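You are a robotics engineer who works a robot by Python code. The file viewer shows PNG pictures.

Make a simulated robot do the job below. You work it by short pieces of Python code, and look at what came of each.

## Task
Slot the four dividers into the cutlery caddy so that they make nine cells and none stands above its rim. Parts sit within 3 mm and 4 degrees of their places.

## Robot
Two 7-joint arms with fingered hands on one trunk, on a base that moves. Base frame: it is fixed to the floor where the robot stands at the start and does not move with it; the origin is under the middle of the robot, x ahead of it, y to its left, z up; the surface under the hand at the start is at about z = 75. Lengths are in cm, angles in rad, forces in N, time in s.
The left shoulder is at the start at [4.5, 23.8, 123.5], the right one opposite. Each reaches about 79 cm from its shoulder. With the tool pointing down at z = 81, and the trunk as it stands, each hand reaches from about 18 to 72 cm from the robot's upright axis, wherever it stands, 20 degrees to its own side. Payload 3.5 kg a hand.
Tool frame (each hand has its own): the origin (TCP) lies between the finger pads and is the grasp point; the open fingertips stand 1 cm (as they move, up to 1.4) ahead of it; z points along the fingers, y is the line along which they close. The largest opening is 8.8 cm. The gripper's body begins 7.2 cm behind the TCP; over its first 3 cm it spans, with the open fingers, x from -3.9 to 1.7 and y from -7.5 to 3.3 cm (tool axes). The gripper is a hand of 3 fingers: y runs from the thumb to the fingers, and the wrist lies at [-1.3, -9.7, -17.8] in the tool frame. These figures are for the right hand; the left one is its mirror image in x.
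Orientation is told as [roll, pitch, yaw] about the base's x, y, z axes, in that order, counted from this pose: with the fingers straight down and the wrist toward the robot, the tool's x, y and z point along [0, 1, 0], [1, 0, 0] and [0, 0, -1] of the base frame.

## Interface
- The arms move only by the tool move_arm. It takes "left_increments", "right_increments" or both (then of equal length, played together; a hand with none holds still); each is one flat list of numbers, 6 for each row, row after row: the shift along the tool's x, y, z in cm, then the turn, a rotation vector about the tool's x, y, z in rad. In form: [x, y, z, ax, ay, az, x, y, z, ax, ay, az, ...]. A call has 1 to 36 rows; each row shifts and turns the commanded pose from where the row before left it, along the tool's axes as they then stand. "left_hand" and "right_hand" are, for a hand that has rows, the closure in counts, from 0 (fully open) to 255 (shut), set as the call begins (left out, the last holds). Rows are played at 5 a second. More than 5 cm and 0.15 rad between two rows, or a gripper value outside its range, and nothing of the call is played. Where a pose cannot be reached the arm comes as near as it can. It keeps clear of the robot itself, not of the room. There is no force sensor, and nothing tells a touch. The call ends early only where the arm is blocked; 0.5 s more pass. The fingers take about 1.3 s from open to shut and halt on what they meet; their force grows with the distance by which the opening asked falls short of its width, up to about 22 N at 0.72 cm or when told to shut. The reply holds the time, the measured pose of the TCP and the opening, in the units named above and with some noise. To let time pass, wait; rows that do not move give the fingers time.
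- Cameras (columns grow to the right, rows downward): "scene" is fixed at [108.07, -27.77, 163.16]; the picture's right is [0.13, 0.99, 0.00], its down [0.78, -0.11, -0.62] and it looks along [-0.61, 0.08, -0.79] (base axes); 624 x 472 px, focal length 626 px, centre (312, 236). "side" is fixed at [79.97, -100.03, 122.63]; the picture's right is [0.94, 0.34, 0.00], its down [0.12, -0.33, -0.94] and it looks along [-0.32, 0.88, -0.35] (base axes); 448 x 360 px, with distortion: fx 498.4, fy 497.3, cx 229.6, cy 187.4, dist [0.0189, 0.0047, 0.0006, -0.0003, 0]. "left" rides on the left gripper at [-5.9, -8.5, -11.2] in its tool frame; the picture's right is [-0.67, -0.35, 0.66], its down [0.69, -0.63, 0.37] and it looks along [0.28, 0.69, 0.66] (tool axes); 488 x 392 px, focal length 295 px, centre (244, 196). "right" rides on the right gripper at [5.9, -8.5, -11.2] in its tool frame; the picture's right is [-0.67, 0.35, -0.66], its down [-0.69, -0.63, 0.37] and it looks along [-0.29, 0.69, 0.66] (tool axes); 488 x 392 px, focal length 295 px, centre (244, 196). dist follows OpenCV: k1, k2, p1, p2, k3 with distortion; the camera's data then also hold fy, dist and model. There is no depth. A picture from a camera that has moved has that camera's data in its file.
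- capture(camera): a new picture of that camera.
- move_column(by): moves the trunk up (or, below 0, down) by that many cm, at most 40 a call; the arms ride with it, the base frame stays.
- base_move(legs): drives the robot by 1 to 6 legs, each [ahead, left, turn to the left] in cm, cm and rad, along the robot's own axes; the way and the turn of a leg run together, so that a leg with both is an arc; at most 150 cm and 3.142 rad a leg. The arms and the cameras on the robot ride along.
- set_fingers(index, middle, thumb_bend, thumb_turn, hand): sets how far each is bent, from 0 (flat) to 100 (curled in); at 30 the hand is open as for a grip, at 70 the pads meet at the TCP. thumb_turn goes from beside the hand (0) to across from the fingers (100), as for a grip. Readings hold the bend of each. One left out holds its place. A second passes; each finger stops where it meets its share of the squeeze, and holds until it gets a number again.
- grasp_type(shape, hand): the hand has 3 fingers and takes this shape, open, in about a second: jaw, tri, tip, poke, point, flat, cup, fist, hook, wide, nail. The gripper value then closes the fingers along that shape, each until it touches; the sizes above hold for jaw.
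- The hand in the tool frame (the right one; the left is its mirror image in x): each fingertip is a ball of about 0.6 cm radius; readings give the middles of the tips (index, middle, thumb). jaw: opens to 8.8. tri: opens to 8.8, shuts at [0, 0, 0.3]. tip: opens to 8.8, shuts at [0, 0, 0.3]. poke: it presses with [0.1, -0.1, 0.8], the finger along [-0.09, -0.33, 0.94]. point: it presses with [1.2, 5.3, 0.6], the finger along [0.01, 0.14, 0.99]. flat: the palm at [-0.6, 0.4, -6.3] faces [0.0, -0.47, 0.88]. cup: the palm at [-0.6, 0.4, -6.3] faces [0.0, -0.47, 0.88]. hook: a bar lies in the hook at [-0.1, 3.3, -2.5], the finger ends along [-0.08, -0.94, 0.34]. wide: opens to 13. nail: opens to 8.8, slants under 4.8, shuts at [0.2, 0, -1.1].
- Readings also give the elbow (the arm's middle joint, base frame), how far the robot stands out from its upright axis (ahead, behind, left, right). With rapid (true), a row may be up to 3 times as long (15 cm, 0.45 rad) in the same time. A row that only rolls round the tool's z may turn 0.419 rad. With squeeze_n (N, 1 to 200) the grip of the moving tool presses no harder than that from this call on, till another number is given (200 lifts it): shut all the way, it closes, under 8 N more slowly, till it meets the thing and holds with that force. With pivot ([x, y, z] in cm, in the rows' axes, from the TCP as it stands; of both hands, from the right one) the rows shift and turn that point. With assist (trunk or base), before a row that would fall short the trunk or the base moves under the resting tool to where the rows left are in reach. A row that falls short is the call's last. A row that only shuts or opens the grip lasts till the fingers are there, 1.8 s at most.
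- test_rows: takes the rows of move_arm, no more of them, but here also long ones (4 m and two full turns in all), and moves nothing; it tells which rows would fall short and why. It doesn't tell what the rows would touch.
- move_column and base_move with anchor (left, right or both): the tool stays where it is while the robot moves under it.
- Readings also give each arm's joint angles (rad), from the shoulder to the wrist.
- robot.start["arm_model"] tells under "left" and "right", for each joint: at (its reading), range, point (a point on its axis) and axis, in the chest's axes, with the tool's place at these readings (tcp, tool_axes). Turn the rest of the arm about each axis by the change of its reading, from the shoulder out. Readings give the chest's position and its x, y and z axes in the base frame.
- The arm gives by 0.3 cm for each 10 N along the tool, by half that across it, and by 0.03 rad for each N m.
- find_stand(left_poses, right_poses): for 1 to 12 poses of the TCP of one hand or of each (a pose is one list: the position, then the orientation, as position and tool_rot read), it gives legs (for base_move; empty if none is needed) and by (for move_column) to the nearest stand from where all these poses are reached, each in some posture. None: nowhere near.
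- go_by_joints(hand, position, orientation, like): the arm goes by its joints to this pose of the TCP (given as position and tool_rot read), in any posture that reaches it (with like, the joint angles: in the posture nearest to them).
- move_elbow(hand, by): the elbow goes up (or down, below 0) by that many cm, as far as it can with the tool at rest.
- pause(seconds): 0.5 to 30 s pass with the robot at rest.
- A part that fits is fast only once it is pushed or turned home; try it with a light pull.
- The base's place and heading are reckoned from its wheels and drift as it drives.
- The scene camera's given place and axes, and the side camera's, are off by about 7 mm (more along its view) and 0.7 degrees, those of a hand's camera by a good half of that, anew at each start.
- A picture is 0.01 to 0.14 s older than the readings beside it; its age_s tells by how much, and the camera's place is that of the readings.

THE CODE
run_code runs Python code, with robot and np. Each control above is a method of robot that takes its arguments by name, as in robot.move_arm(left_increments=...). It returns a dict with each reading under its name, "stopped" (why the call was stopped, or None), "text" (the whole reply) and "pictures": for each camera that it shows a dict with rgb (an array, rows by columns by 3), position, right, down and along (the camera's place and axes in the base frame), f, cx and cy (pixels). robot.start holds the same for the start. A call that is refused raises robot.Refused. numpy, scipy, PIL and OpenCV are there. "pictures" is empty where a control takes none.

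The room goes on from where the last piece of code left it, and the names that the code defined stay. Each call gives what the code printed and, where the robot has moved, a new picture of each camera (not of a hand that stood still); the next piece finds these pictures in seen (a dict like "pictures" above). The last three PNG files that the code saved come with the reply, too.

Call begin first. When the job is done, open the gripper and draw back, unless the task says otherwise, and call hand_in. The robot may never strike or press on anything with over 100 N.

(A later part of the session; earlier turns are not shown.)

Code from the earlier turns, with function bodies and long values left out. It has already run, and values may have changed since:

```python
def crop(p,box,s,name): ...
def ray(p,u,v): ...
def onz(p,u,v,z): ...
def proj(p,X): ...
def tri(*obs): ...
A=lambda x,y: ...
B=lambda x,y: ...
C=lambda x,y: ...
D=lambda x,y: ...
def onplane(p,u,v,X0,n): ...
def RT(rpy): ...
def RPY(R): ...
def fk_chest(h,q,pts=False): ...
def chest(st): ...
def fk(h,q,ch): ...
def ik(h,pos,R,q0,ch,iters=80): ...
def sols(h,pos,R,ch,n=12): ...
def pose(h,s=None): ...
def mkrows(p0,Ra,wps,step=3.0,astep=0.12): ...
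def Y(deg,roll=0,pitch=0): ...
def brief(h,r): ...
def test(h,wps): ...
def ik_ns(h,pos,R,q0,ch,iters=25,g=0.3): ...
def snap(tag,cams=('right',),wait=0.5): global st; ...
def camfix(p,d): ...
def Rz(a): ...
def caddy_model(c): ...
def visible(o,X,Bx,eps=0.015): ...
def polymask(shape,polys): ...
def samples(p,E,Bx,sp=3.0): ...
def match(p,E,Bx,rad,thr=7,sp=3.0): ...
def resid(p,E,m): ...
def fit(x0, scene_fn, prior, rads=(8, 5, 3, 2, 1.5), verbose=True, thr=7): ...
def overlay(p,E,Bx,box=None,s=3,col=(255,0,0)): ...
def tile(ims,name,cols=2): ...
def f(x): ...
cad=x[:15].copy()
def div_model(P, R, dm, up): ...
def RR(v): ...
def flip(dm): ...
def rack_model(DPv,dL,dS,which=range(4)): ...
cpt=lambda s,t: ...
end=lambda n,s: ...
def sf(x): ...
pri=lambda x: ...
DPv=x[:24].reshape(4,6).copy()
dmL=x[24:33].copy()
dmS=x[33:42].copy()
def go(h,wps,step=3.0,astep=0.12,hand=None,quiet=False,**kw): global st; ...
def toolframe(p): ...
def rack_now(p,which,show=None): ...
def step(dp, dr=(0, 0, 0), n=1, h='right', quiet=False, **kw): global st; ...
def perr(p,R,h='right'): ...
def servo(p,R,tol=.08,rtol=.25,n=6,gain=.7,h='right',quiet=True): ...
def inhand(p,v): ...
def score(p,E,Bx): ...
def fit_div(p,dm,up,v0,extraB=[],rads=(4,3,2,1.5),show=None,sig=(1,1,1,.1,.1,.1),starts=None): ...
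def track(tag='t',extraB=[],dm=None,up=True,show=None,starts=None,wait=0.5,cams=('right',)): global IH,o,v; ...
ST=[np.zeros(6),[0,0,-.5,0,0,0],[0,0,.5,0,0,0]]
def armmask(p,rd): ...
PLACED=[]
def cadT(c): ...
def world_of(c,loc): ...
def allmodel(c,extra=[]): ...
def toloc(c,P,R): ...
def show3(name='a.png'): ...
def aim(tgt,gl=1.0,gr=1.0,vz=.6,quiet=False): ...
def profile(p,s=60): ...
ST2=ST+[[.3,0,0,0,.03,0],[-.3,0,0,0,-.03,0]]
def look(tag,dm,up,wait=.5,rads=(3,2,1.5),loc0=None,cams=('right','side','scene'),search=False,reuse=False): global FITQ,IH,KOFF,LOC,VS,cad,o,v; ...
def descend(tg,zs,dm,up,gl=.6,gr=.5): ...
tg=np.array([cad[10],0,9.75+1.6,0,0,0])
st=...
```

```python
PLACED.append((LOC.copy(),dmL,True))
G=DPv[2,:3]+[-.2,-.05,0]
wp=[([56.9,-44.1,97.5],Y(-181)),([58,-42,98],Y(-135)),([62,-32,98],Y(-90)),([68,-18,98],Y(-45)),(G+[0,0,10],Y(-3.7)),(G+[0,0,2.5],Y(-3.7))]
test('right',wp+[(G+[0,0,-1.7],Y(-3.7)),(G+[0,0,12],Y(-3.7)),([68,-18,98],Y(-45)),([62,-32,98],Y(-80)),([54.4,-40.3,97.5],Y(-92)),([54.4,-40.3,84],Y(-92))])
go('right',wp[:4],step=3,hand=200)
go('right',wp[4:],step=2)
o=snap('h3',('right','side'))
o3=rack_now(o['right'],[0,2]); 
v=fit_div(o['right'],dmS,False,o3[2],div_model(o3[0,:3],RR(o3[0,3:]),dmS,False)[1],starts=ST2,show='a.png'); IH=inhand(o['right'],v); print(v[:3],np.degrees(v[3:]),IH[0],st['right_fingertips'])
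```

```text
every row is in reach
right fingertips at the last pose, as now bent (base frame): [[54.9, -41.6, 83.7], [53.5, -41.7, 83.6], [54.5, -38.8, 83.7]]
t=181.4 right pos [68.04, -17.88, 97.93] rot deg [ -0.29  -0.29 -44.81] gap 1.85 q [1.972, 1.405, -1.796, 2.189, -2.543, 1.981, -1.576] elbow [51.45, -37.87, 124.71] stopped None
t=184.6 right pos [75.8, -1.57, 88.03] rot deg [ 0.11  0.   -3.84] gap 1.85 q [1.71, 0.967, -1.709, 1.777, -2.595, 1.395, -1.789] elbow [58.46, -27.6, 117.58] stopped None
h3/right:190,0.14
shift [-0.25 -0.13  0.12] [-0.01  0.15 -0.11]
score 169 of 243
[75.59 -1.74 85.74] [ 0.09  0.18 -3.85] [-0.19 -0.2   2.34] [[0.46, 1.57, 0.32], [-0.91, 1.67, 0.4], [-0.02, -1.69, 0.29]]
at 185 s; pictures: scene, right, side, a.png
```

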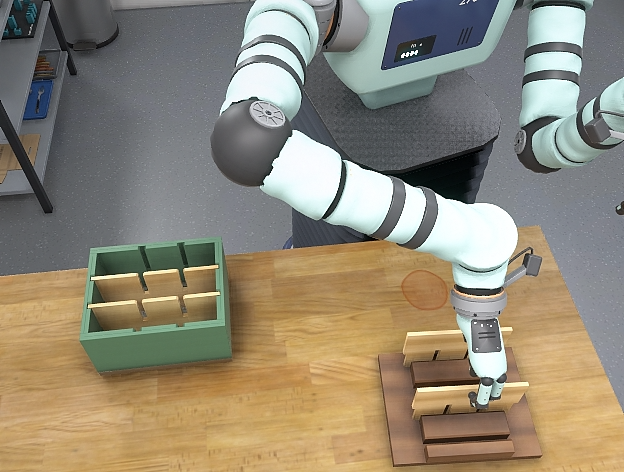

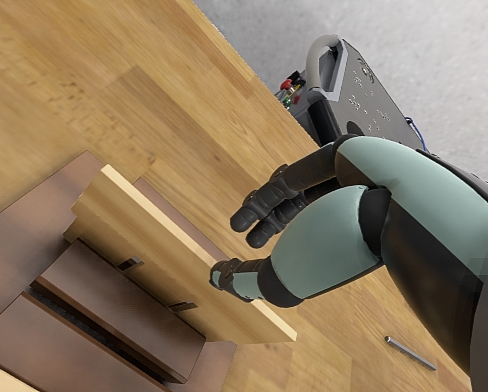

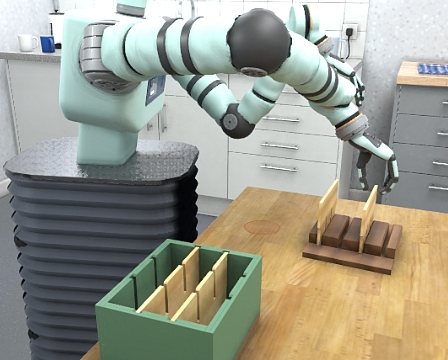

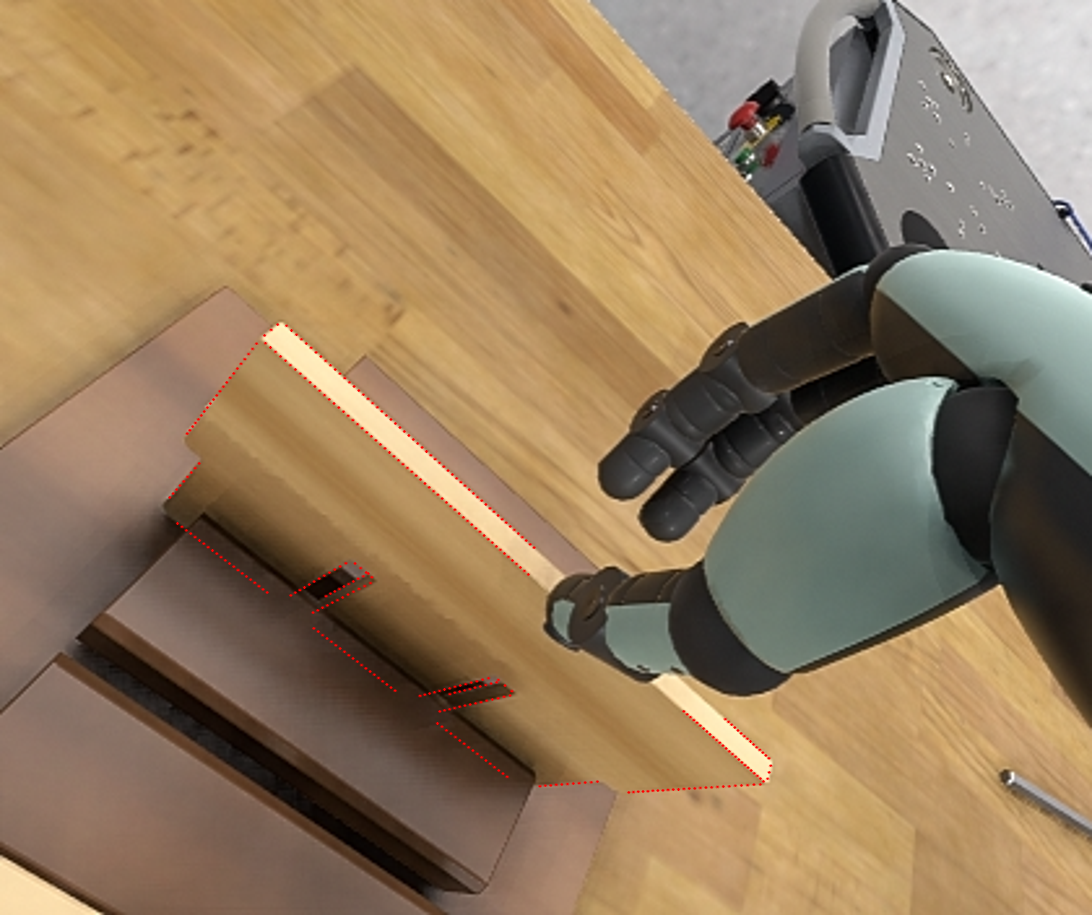

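```python
def pick_short(i):
    global st,IH
    c_=DPv[i,:3]; RB=[(c_+Rz(-.065)@np.array([s*1.4,0,-8.55]),Rz(-.065),np.array([1.0,6,1.2])) for s in(-1,1)]
    want=np.array([-.2,.1,-1.6])
    T,Rt=pose('right'); d=Rt@(IH[0]-want); step([d[0],d[1],-1.7],n=3); IH=inhand({'rd':st},v); track('a',RB,dmS,False,starts=ST2)
    T,Rt=pose('right'); d=Rt@(IH[0]-want); d[:2]*=.5; step(d,n=4); IH=inhand({'rd':st},v); track('b',RB,dmS,False,starts=ST2)
    assert abs(IH[0][1])<.5 and -2<IH[0][2]<-1.2
    st=robot.move_arm(right_increments=[0]*6*8,right_hand=255,squeeze_n=6); brief('right',st)
    track('cl',RB,dmS,False,starts=ST2)
    step([0,0,1.5],n=5); track('up',RB,dmS,False,starts=ST+[[0,0,-1,0,0,0],[0,0,-1.5,0,0,0]],show='a.png')
pick_short(2)
```

```text
cmd [-0.29  0.04 -1.7 ] [0. 0. 0.] got [-0.3  -0.1  -1.54] [0. 0. 0.] now [75.5  -1.67 86.54] t 186.0 None
score 162 of 187
a div [75.63 -1.66 85.72] [ 0.19  0.12 -3.76] inhand [0.01 0.13 0.84] [ 0.24  0.07 -0.08] [[0.46, 1.57, 0.32], [-0.91, 1.67, 0.4], [-0.02, -1.69, 0.29]]
cmd [ 0.02  0.11 -2.44] [0. 0. 0.] got [-0.06  0.16 -2.61] [0. 0. 0.] now [75.44 -1.51 83.95] t 187.6 None
score 169 of 196
b div [75.65 -1.73 85.85] [ 0.16  0.17 -3.72] inhand [-0.19  0.25 -1.89] [ 0.29  0.05 -0.12] [[0.46, 1.57, 0.32], [-0.91, 1.67, 0.4], [-0.02, -1.69, 0.29]]
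t=190.5 right pos [75.42, -1.53, 83.97] rot deg [ 0.11 -0.11 -3.72] gap 0.06 q [1.639, 0.92, -1.73, 1.747, -2.669, 1.361, -1.719] elbow [58.37, -26.89, 115.12] stopped None
score 172 of 198
cl div [75.54 -1.74 85.85] [ 0.16 -0.51 -4.27] inhand [-0.2   0.13 -1.88] [-0.4   0.04  0.55] [[0.5, 0.66, 0.33], [-0.94, 0.56, 0.5], [-0.1, -0.79, 0.35]]
cmd [0.  0.  1.5] [0. 0. 0.] got [-0.07 -0.02  1.54] [0. 0. 0.] now [75.35 -1.55 85.51] t 192.4 None
score 185 of 218
up div [75.59 -1.8  87.25] [ 2.33 -0.77 -4.42] inhand [-0.24  0.26 -1.76] [-0.67  2.21  0.72] [[0.5, 0.66, 0.33], [-0.94, 0.56, 0.5], [-0.1, -0.79, 0.35]]
at 193 s; pictures: scene, right, side, a.png
```

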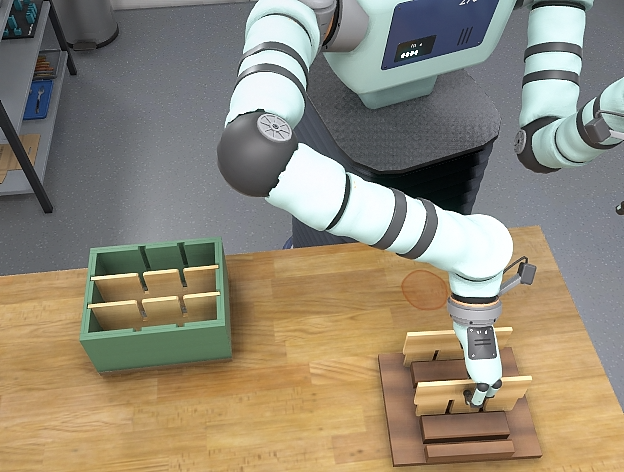

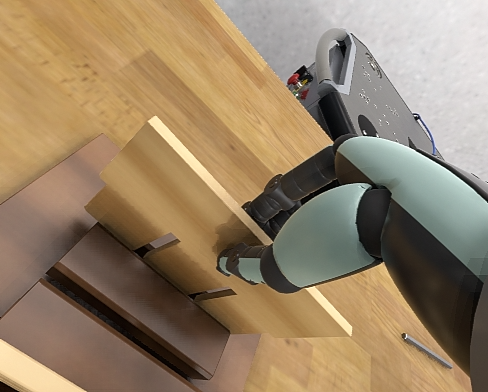

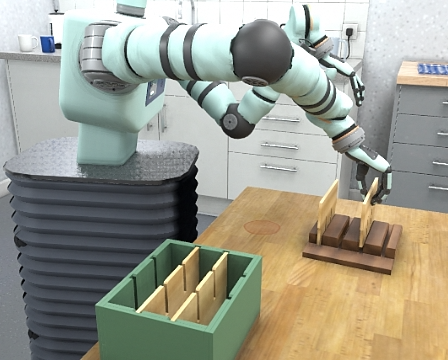

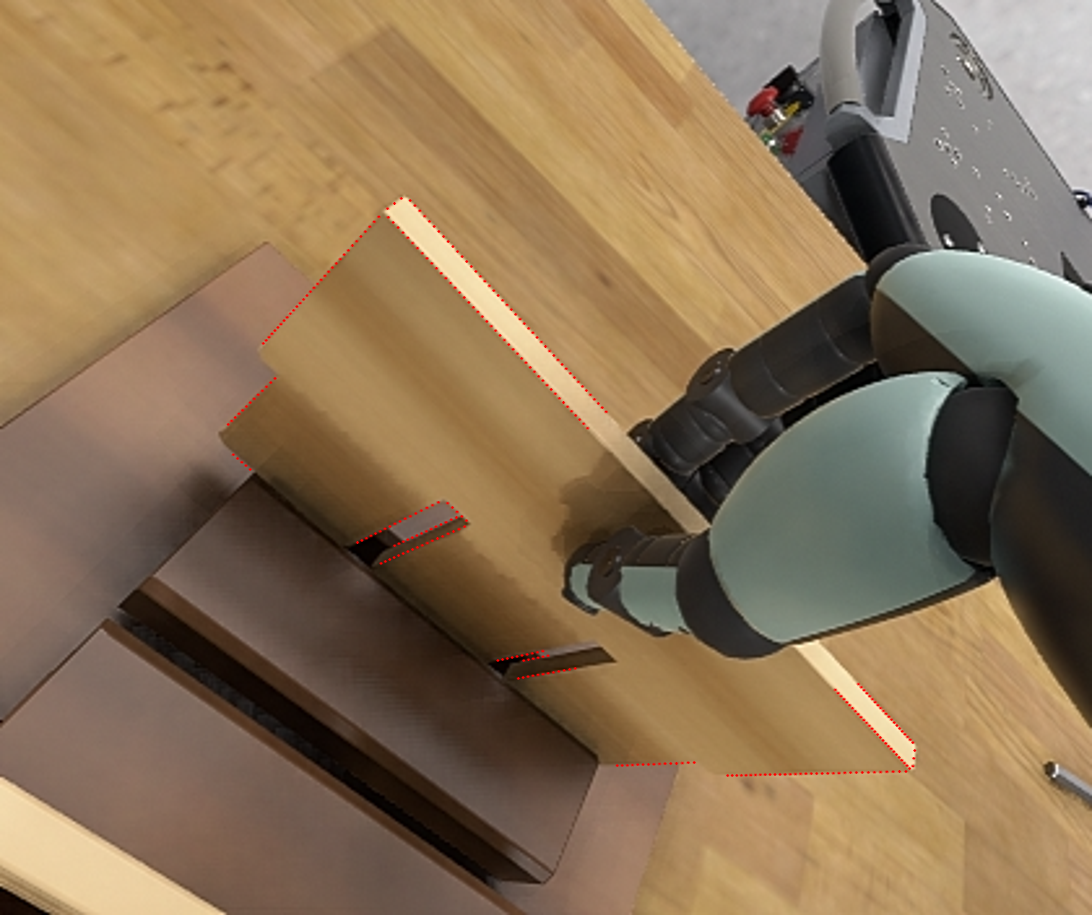

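```python
step([0,0,3],n=5); track('up',[],dmS,False,starts=ST)
assert IH[0][2]<-1.2
step([0,0,9],n=11); track('up',[],dmS,False,starts=ST)
for w in [([68,-18,98],Y(-45)),([62,-32,98],Y(-80)),([54.4,-40.3,97.5],Y(-90))]:
    go('right',[w],step=1.5,astep=.07); track('mv',[],dmS,False,starts=ST,wait=0)
    assert IH[0][2]<-1.2
KOFF=np.zeros(3)
look('c0',dmS,False,search=True); show3()
```

```text
cmd [0. 0. 3.] [0. 0. 0.] got [ 0.18 -0.05  2.98] [ 0.   -0.   -0.11] now [75.53 -1.59 88.47] t 194.3 None
score 78 of 257
up div [75.93 -1.88 90.51] [ 1.63 -0.25 -6.85] inhand [-0.27  0.43 -2.06] [-0.18  1.51  3.01] [[0.5, 0.68, 0.27], [-0.9, 0.49, 0.32], [0.15, -0.81, 0.22]]
cmd [0. 0. 9.] [0. 0. 0.] got [-0.02  0.08  9.14] [-0.    0.    0.11] now [75.51 -1.5  97.59] t 197.3 None
score 91 of 259
up div [76.52 -1.85 99.  ] [ -0.19   3.22 -10.67] inhand [-0.24  1.07 -1.43] [ 3.34 -0.12  6.84] [[0.5, 0.68, 0.27], [-0.9, 0.49, 0.32], [-0.01, -0.9, 0.35]]
t=200.8 right pos [67.91, -18.02, 97.94] rot deg [  0.06   0.4  -44.92] gap 0.04 q [1.986, 1.415, -1.812, 2.197, -2.52, 1.962, -1.562] elbow [51.03, -38.34, 124.9] stopped None
score 232 of 273
mv div [ 67.75 -18.2   99.62] [  1.12  -0.9  -52.06] inhand [-0.24  0.   -1.68] [-1.38  1.03  7.15] [[0.5, 0.68, 0.27], [-0.9, 0.49, 0.32], [-0.01, -0.9, 0.35]]
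t=203.4 right pos [61.96, -32.04, 98.04] rot deg [  0.     0.11 -79.81] gap 0.03 q [2.016, 1.785, -1.918, 2.278, -2.608, 2.264, -1.484] elbow [42.55, -45.36, 123.48] stopped None
score 240 of 276
mv div [ 61.89 -32.35  99.74] [ -0.04  -0.11 -86.93] inhand [-0.13  0.29 -1.7 ] [-0.22 -0.04  7.12] [[0.5, 0.68, 0.27], [-0.9, 0.49, 0.32], [0.02, -0.77, 0.36]]
t=205.5 right pos [54.4, -40.04, 97.47] rot deg [ -0.11  -0.4  -90.47] gap 0.03 q [1.84, 2.155, -1.812, 2.431, -2.731, 2.332, -1.573] elbow [32.48, -49.48, 121.7] stopped None
score 233 of 276
mv div [ 54.31 -40.33  98.99] [ -0.13  -0.53 -97.32] inhand [-0.09  0.3  -1.52] [-0.11 -0.07  6.84] [[0.5, 0.68, 0.27], [-0.9, 0.49, 0.32], [-0.1, -0.74, 0.31]]
score 235 of 276
search [[0.0, 0.5, 0.0], [0.0, 0.25, 0.0], [0.0, 0.5, -0.25]] [-1281.96 -1255.32 -1245.62]
c0 top [ 0.07  4.04 13.04] ang [ -0.34  -0.48 -96.95] bottom [-6.86  4.8   3.26] [6.87 3.13 3.18] | inhand [-0.04 -0.   -1.65] | caddy [ 54.42 -44.16] -0.29 | K [0.12 0.16 0.06] fit ['603/720', '501/568', '445/518']
at 206 s; pictures: scene, right, side, a.png
```

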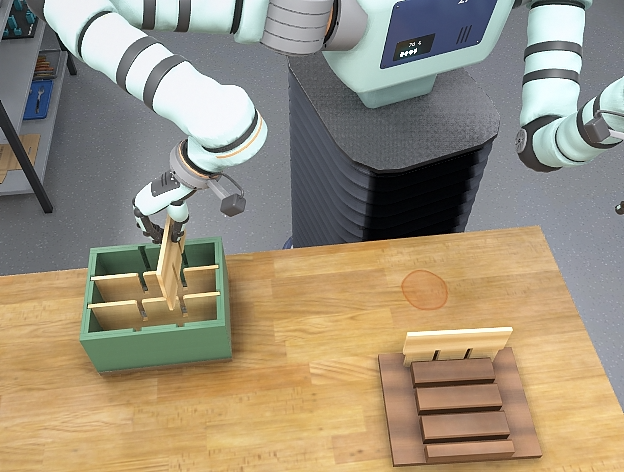

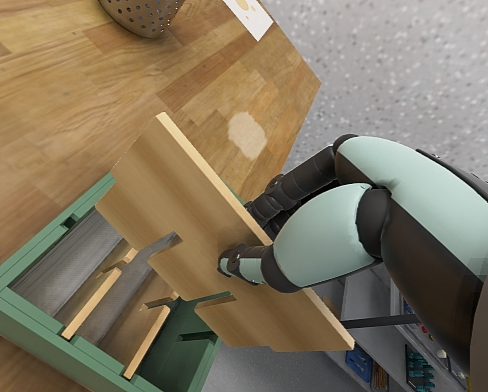

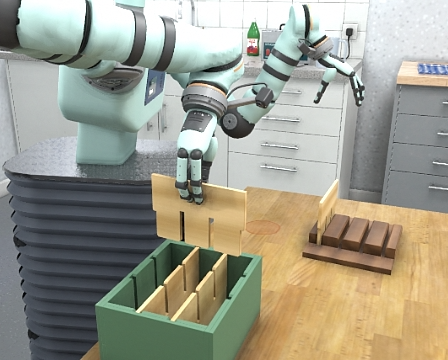

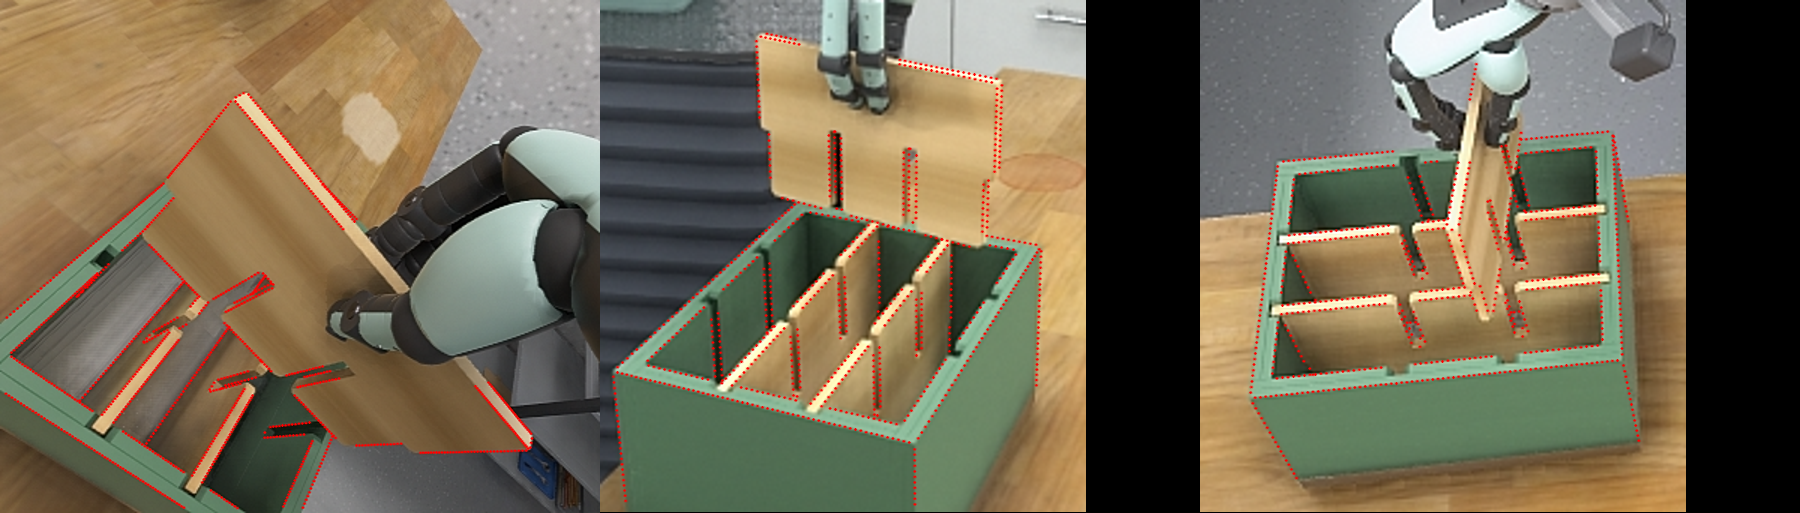

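```python
test('right',[([54.35,-40.3,95.5],Y(-83)),([54.35,-40.3,90],Y(-83)),([54.35,-40.3,84],Y(-83))])
tg=np.array([0.02,3.80,9.8+1.8,0,0,-np.pi/2])
aim(tg); look('c1',dmS,False); brief('right',st)
descend(tg,[10.4],dmS,False,.9,.8)
```

```text
every row is in reach
right fingertips at the last pose, as now bent (base frame): [[55.0, -40.9, 83.8], [53.6, -40.9, 83.8], [54.2, -39.5, 83.8]]
cmd [-0.02 -0.24 -1.45] [ 0.46 -0.37  6.95] got [-0.17 -0.17 -1.35] [ 0.37 -0.5   6.7 ] now [ 54.25 -40.45  96.06] t 207.2 None
score 171 of 286
c1 top [ 0.09  3.73 11.74] ang [ -0.01   0.11 -90.01] bottom [-6.83  3.75  1.92] [7.   3.75 1.92] | inhand [ 0.18  0.33 -1.81] | caddy [ 54.42 -44.15] -0.3 | K [ 0.06  0.33 -0.06] fit ['619/745', '473/544', '442/518']
t=207.7 right pos [54.26, -40.44, 96.07] rot deg [  0.34   0.17 -83.48] gap 0.03 q [1.766, 2.199, -1.806, 2.464, -2.704, 2.143, -1.552] elbow [31.42, -49.53, 121.59] stopped None
score 157 of 274
z10.4 top [ 0.47  3.87 10.38] ang [ -0.06   0.07 -90.11] bottom [-6.46  3.9   0.57] [7.37 3.87 0.55] | inhand [ 0.2   0.13 -1.64] | caddy [ 54.41 -44.16] -0.26 | K [0.08 0.18 0.04] fit ['555/776', '406/526', '420/500']
STOP: off track
at 209 s; pictures: scene, right, side, a.png
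```

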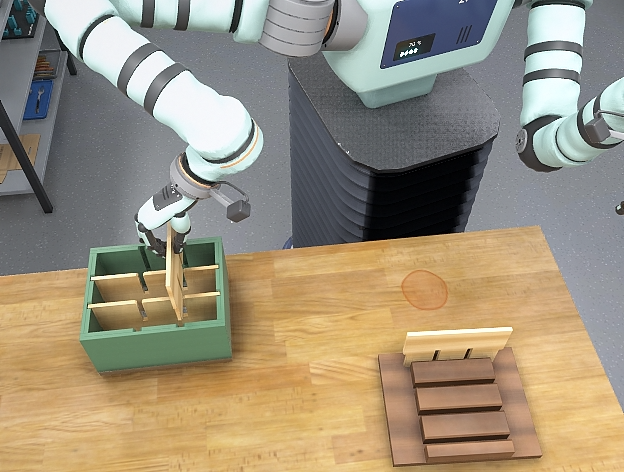

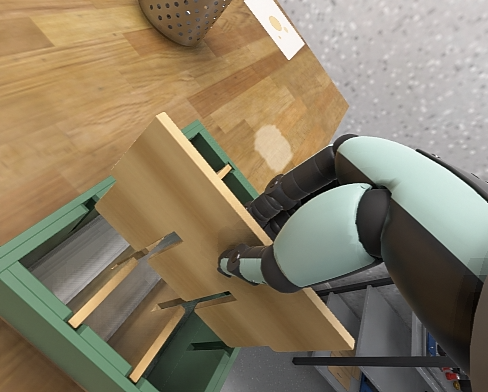

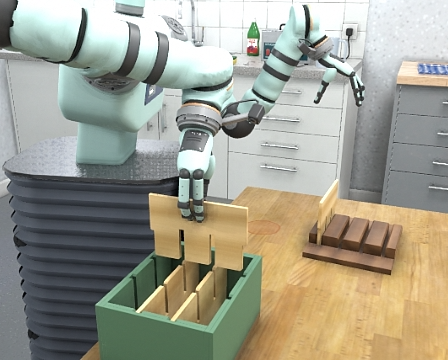

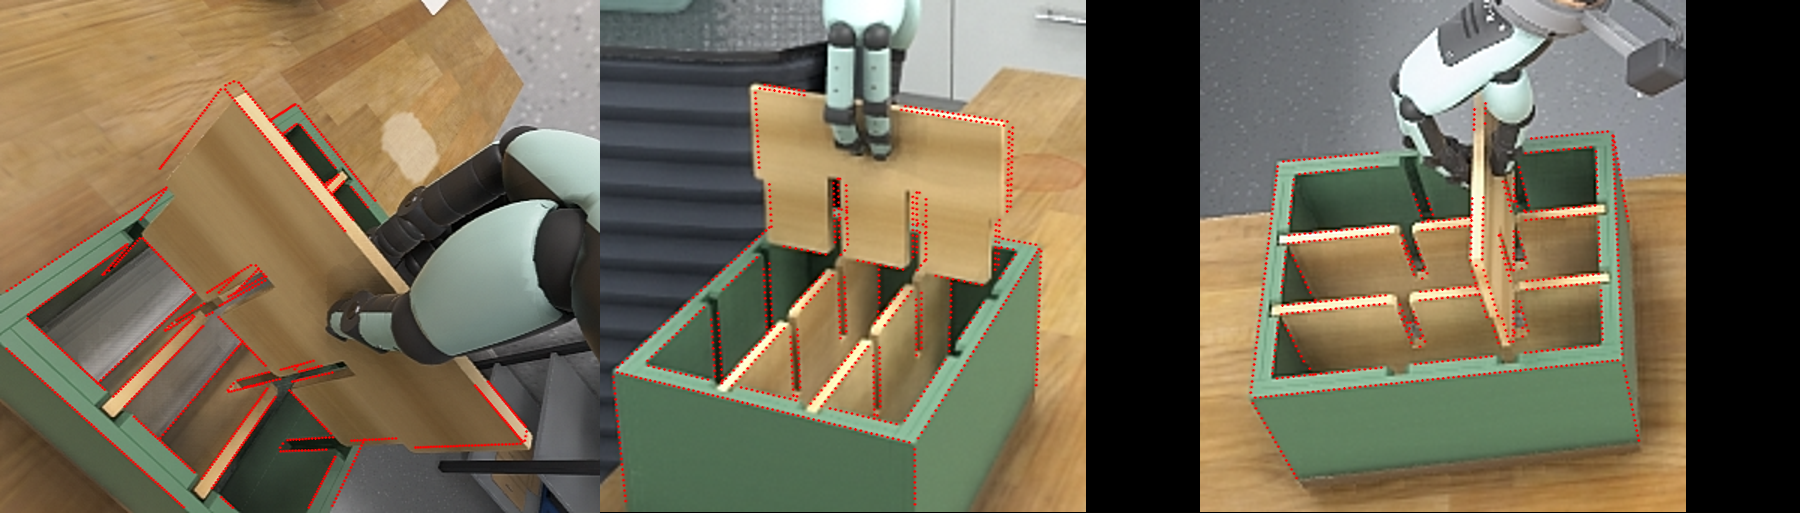

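```python
_fit_div=fit_div
def fit_div(p,dm,up,v0,extraB=[],starts=None,**kw):
    R=RR(v0[3:]); S_=[np.array(s,float) for s in (starts if starts is not None else [np.zeros(6)])]
    for d in ([0,.3,0],[0,-.3,0],[0,.6,0],[0,-.6,0],[.3,0,0],[-.3,0,0]): S_.append(np.r_[R@np.array(d,float),0,0,0])
    for a in(-.06,.06): S_.append(np.array([0,0,0,0,0,a]))
    return _fit_div(p,dm,up,v0,extraB,starts=S_,**kw)
import time; t0=time.time()
look('re',dmS,False,reuse=True); show3(); print(time.time()-t0)
```

```text
score 239 of 276
re top [ 0.04  3.84 10.37] ang [  0.11   0.19 -89.9 ] bottom [-6.85  3.86  0.53] [6.98 3.89 0.56] | inhand [-0.24  0.11 -1.62] | caddy [ 54.41 -44.15] -0.29 | K [0.11 0.19 0.06] fit ['634/768', '459/526', '430/497']
4.385270595550537
at 209 s; pictures: a.png
```

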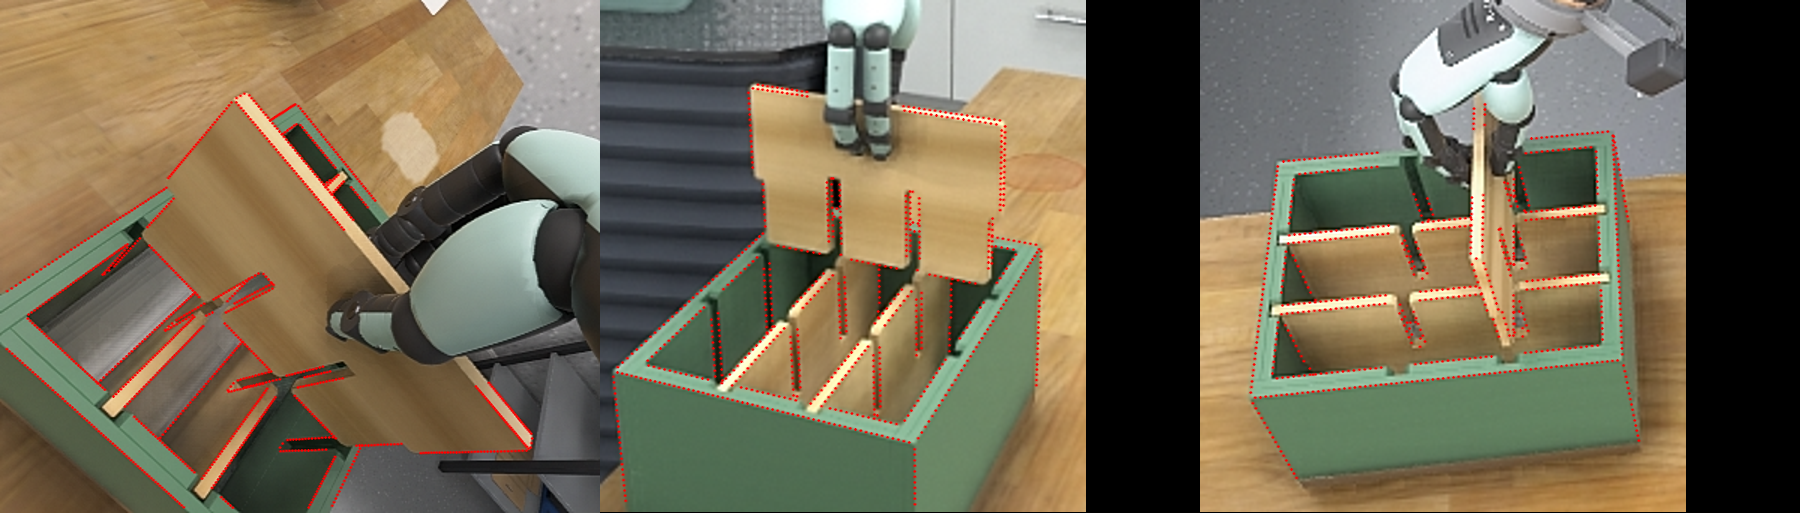

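```python
descend(tg,[9.2,7.8,6.2],dmS,False); brief('right',st)
```

```text
score 241 of 277
z9.2 top [0.03 3.76 9.16] ang [  0.01   0.5  -90.29] bottom [-6.88  3.88 -0.66] [ 6.95  3.81 -0.66] | inhand [-0.07  0.32 -1.59] | caddy [ 54.42 -44.15] -0.3 | K [0.06 0.3  0.07] fit ['645/781', '452/519', '422/486']
score 230 of 270
z7.8 top [0.09 3.76 7.83] ang [ -0.09   0.5  -90.36] bottom [-6.84  3.89 -1.99] [ 6.99  3.8  -2.01] | inhand [-0.09  0.08 -1.77] | caddy [ 54.42 -44.15] -0.3 | K [0.12 0.16 0.07] fit ['661/799', '413/478', '402/462']
score 212 of 250
z6.2 top [-0.01  3.79  6.18] ang [  0.28   0.03 -89.86] bottom [-6.88  3.78 -3.68] [ 6.95  3.81 -3.61] | inhand [-0.13  0.17 -1.65] | caddy [ 54.42 -44.16] -0.3 | K [0.07 0.2  0.03] fit ['646/791', '386/445', '383/434']
t=214.6 right pos [54.48, -40.4, 90.58] rot deg [  0.52  -0.34 -82.85] gap 0.03 q [1.681, 2.1, -1.965, 2.454, -2.744, 1.939, -1.29] elbow [34.07, -49.15, 121.75] stopped None
at 215 s; pictures: scene, right, side, a.png
```

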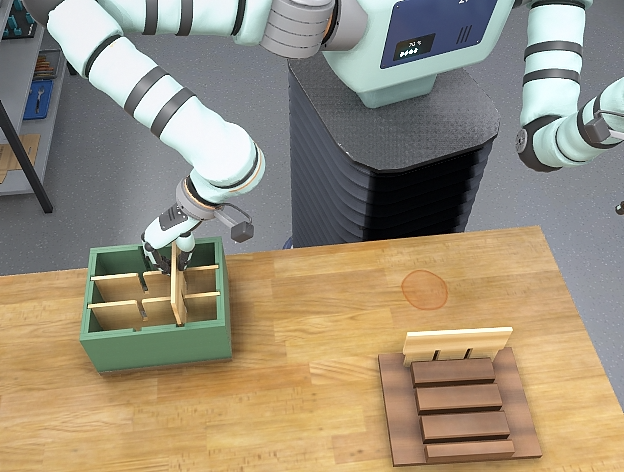

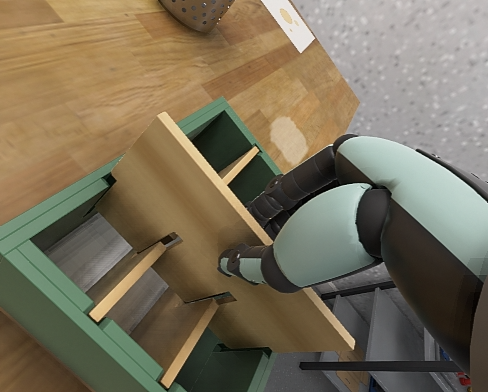

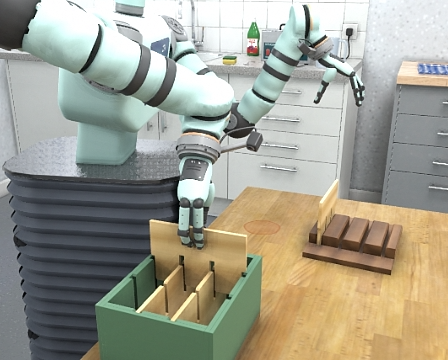

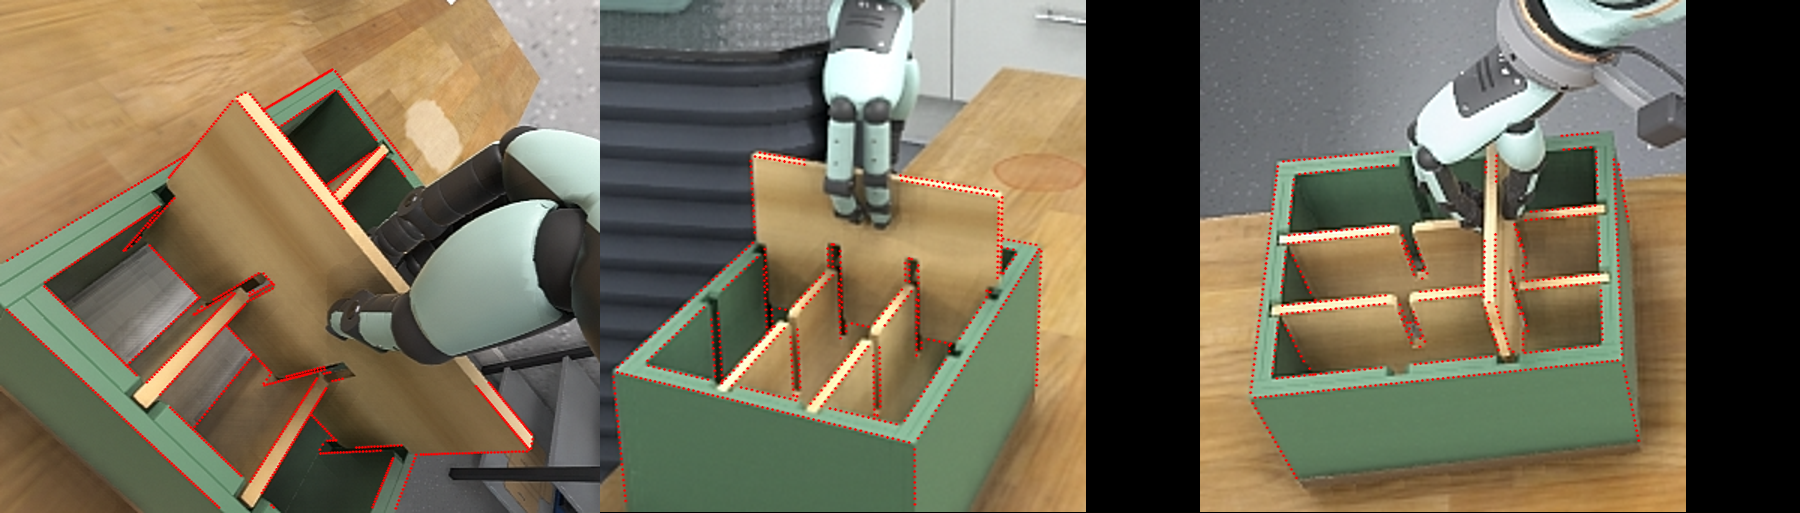

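```python
descend(tg,[5.0,3.8,2.4,1.2],dmS,False); brief('right',st); print(st['right_fingertips'])
crop(o['side'],(150,200,250,310),8,'b.png')
```

```text
score 191 of 219
z5.0 top [-0.03  3.74  4.98] ang [  0.27   0.04 -89.87] bottom [-6.9   3.74 -4.87] [ 6.93  3.77 -4.81] | inhand [-0.03  0.04 -1.7 ] | caddy [ 54.41 -44.16] -0.29 | K [-0.08  0.09 -0.01] fit ['637/797', '362/421', '368/423']
score 169 of 207
z3.8 top [-0.11  3.77  3.76] ang [  0.46  -0.13 -90.16] bottom [-6.94  3.77 -6.11] [ 6.89  3.73 -6.  ] | inhand [-0.05  0.19 -1.67] | caddy [ 54.4  -44.16] -0.28 | K [0.05 0.25 0.04] fit ['651/812', '346/404', '347/406']
score 165 of 195
z2.4 top [0.04 3.8  2.42] ang [ -0.03   0.19 -90.  ] bottom [-6.88  3.84 -7.4 ] [ 6.95  3.84 -7.4 ] | inhand [-0.03  0.04 -1.66] | caddy [ 54.42 -44.16] -0.28 | K [ 0.09  0.12 -0.04] fit ['677/838', '374/421', '341/385']
score 157 of 176
z1.2 top [0.06 3.72 1.21] ang [  0.01   0.38 -90.12] bottom [-6.85  3.8  -8.61] [ 6.98  3.77 -8.61] | inhand [ 0.06  0.12 -1.77] | caddy [ 54.41 -44.16] -0.28 | K [ 0.05  0.16 -0.06] fit ['682/878', '372/412', '327/374']
t=221.2 right pos [54.37, -40.5, 85.58] rot deg [  0.06  -0.17 -83.37] gap 0.03 q [1.587, 1.967, -2.063, 2.391, -2.758, 1.777, -1.068] elbow [37.6, -48.51, 121.42] stopped None
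[[0.5, 0.68, 0.27], [-0.96, 0.5, 0.27], [-0.12, -0.8, 0.31]]
at 221 s; pictures: scene, right, side, a.png, b.png
```

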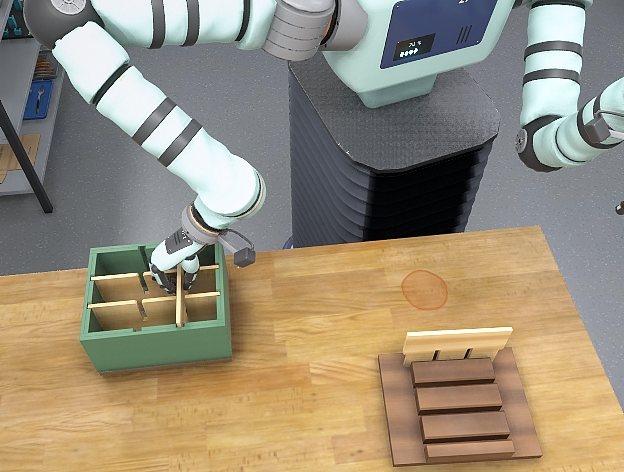

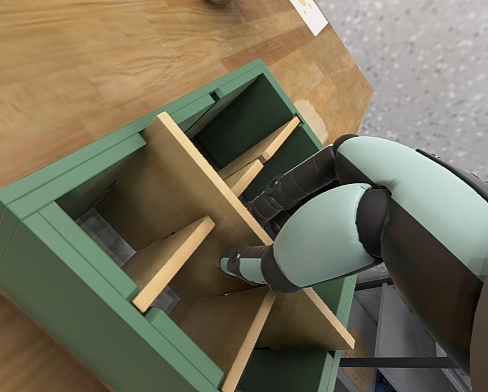

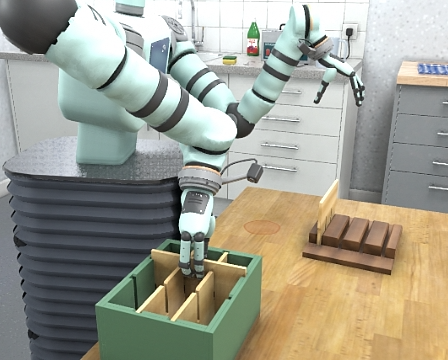

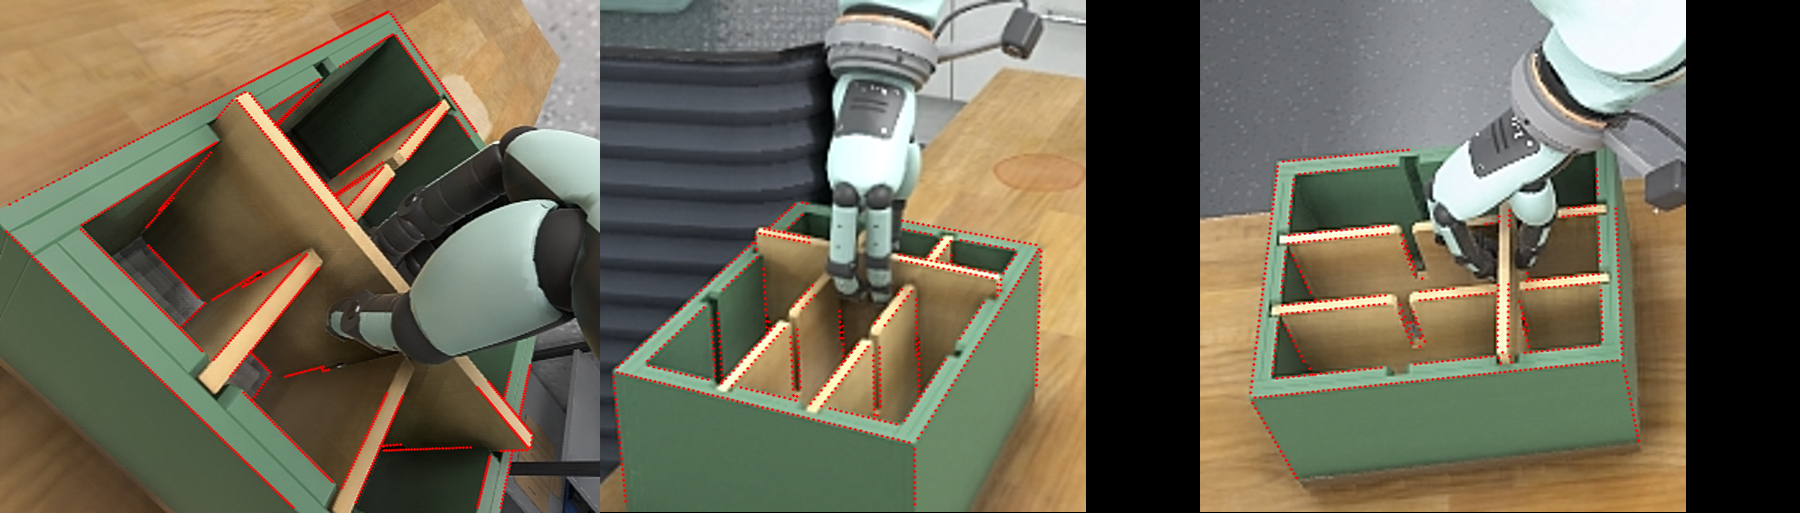

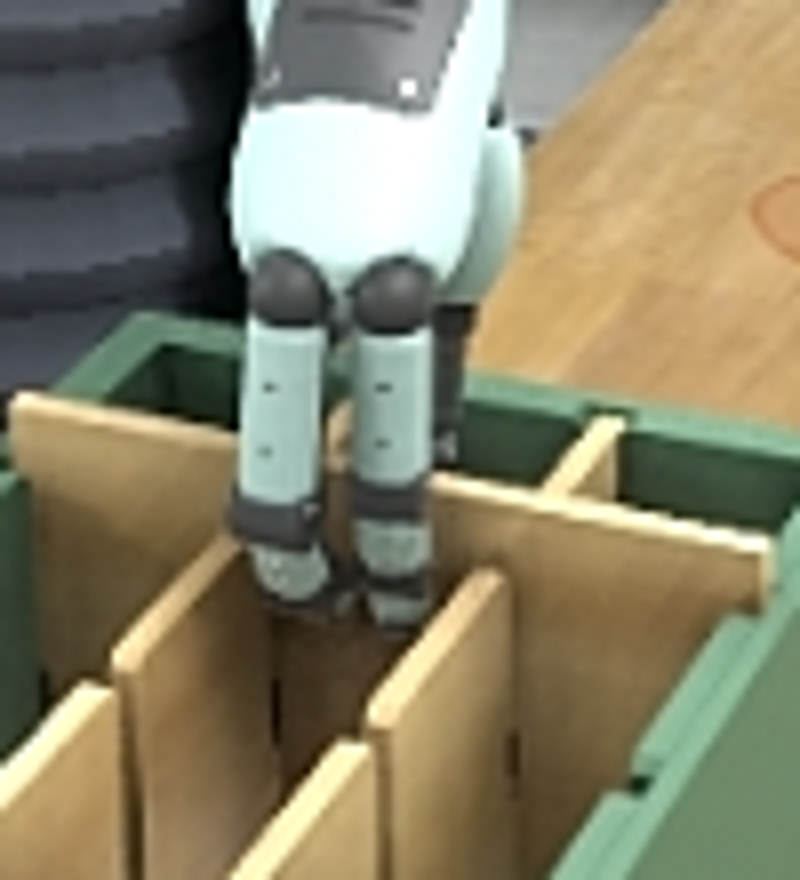

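```python
descend(tg,[.45],dmS,False)
step([0,0,-(LOC[2]+.27)],n=3); look('s1',dmS,False); show3(); print(st['right_fingertips'])
```

```text
score 140 of 165
z0.45 top [0.05 3.78 0.45] ang [ -0.05  -0.   -89.7 ] bottom [-6.87  3.74 -9.36] [ 6.96  3.81 -9.38] | inhand [ 0.02  0.09 -1.7 ] | caddy [ 54.42 -44.16] -0.28 | K [ 0.07  0.19 -0.13] fit ['677/888', '371/412', '326/368']
cmd [ 0.    0.   -0.72] [0. 0. 0.] got [ 0.05  0.29 -0.67] [0. 0. 0.] now [ 54.43 -40.21  84.29] t 223.6 None
score 132 of 145
s1 top [ 0.01  3.86 -0.11] ang [ -0.03  -0.45 -90.14] bottom [-6.91  3.8  -9.93] [ 6.92  3.77 -9.94] | inhand [-0.09  0.31 -1.71] | caddy [ 54.42 -44.16] -0.27 | K [ 0.06  0.23 -0.02] fit ['676/876', '365/400', '321/364']
[[0.5, 0.68, 0.27], [-0.83, 0.53, 0.28], [-0.12, -0.8, 0.31]]
at 224 s; pictures: scene, right, side, a.png
```

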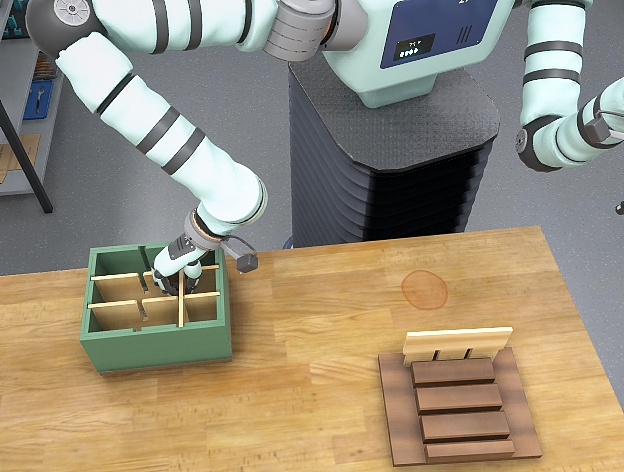

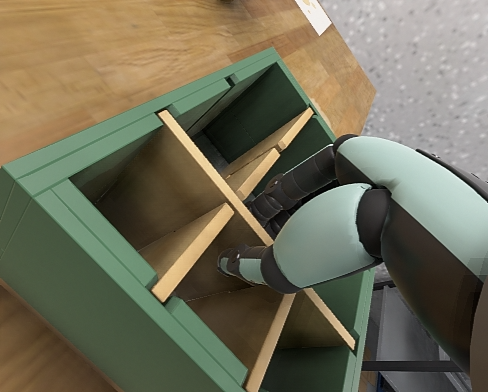

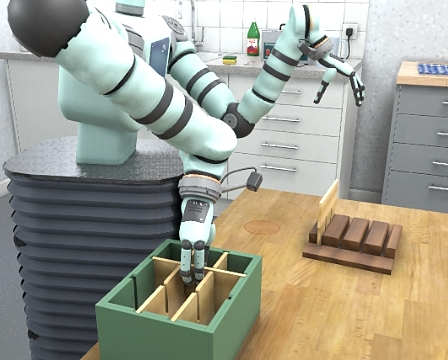

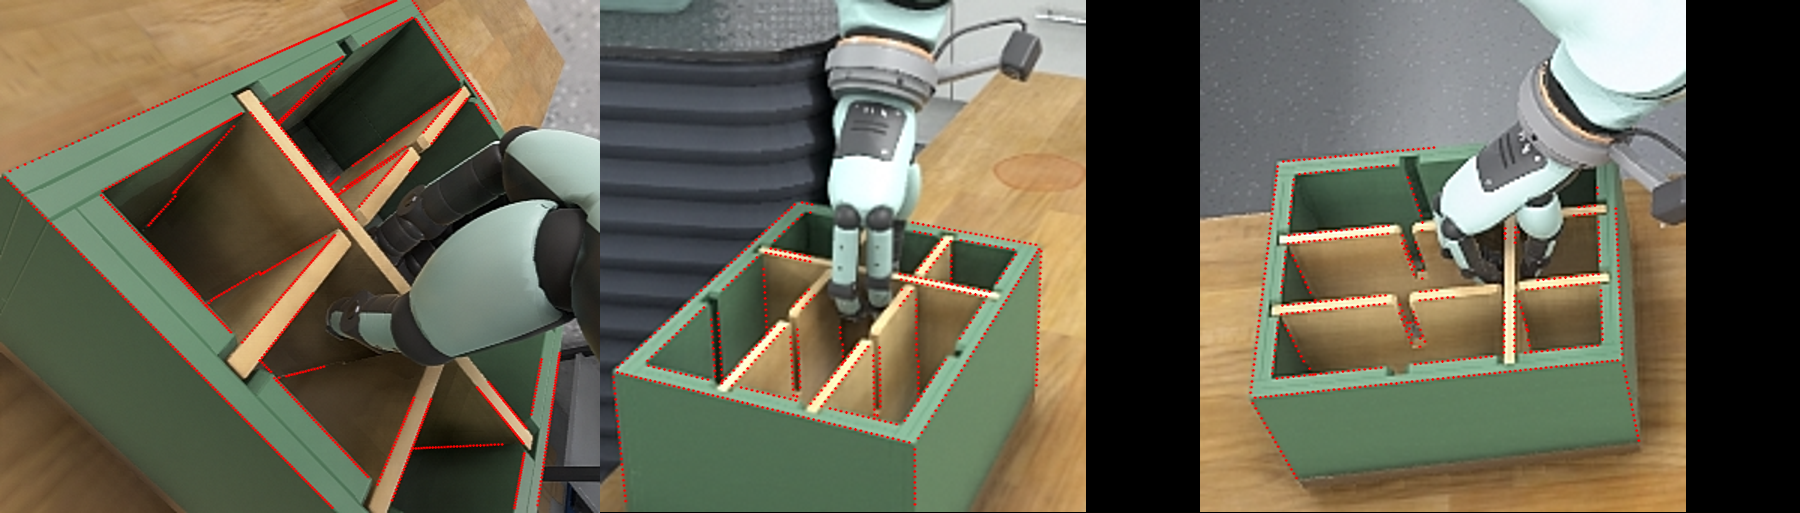

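```python
st=robot.move_arm(right_increments=[0]*6*4,right_hand=208); brief('right',st); print(st['right_fingertips'])
step([0,0,6],n=7)
look('rel',dmS,False,loc0=LOC.copy()); show3()
```

```text
t=225.8 right pos [54.4, -40.41, 84.11] rot deg [ -0.17  -0.52 -82.91] gap 1.43 q [1.552, 1.918, -2.082, 2.375, -2.777, 1.744, -1.007] elbow [38.9, -48.16, 120.89] stopped None
[[0.5, 1.38, 0.38], [-0.96, 1.41, 0.31], [0.02, -1.51, 0.32]]
cmd [0. 0. 6.] [0. 0. 0.] got [-0.01  0.07  6.13] [0. 0. 0.] now [ 54.39 -40.34  90.24] t 227.7 None
rel top [ 0.03  3.8  -0.12] ang [ -0.05  -0.12 -89.98] bottom [-6.89  3.78 -9.93] [ 6.94  3.79 -9.95] | inhand [0.06 0.18 4.25] | caddy [ 54.41 -44.16] -0.28 | K [-0.05  0.16 -0.06] fit ['693/864', '414/451', '378/427']
at 228 s; pictures: scene, right, side, a.png
```

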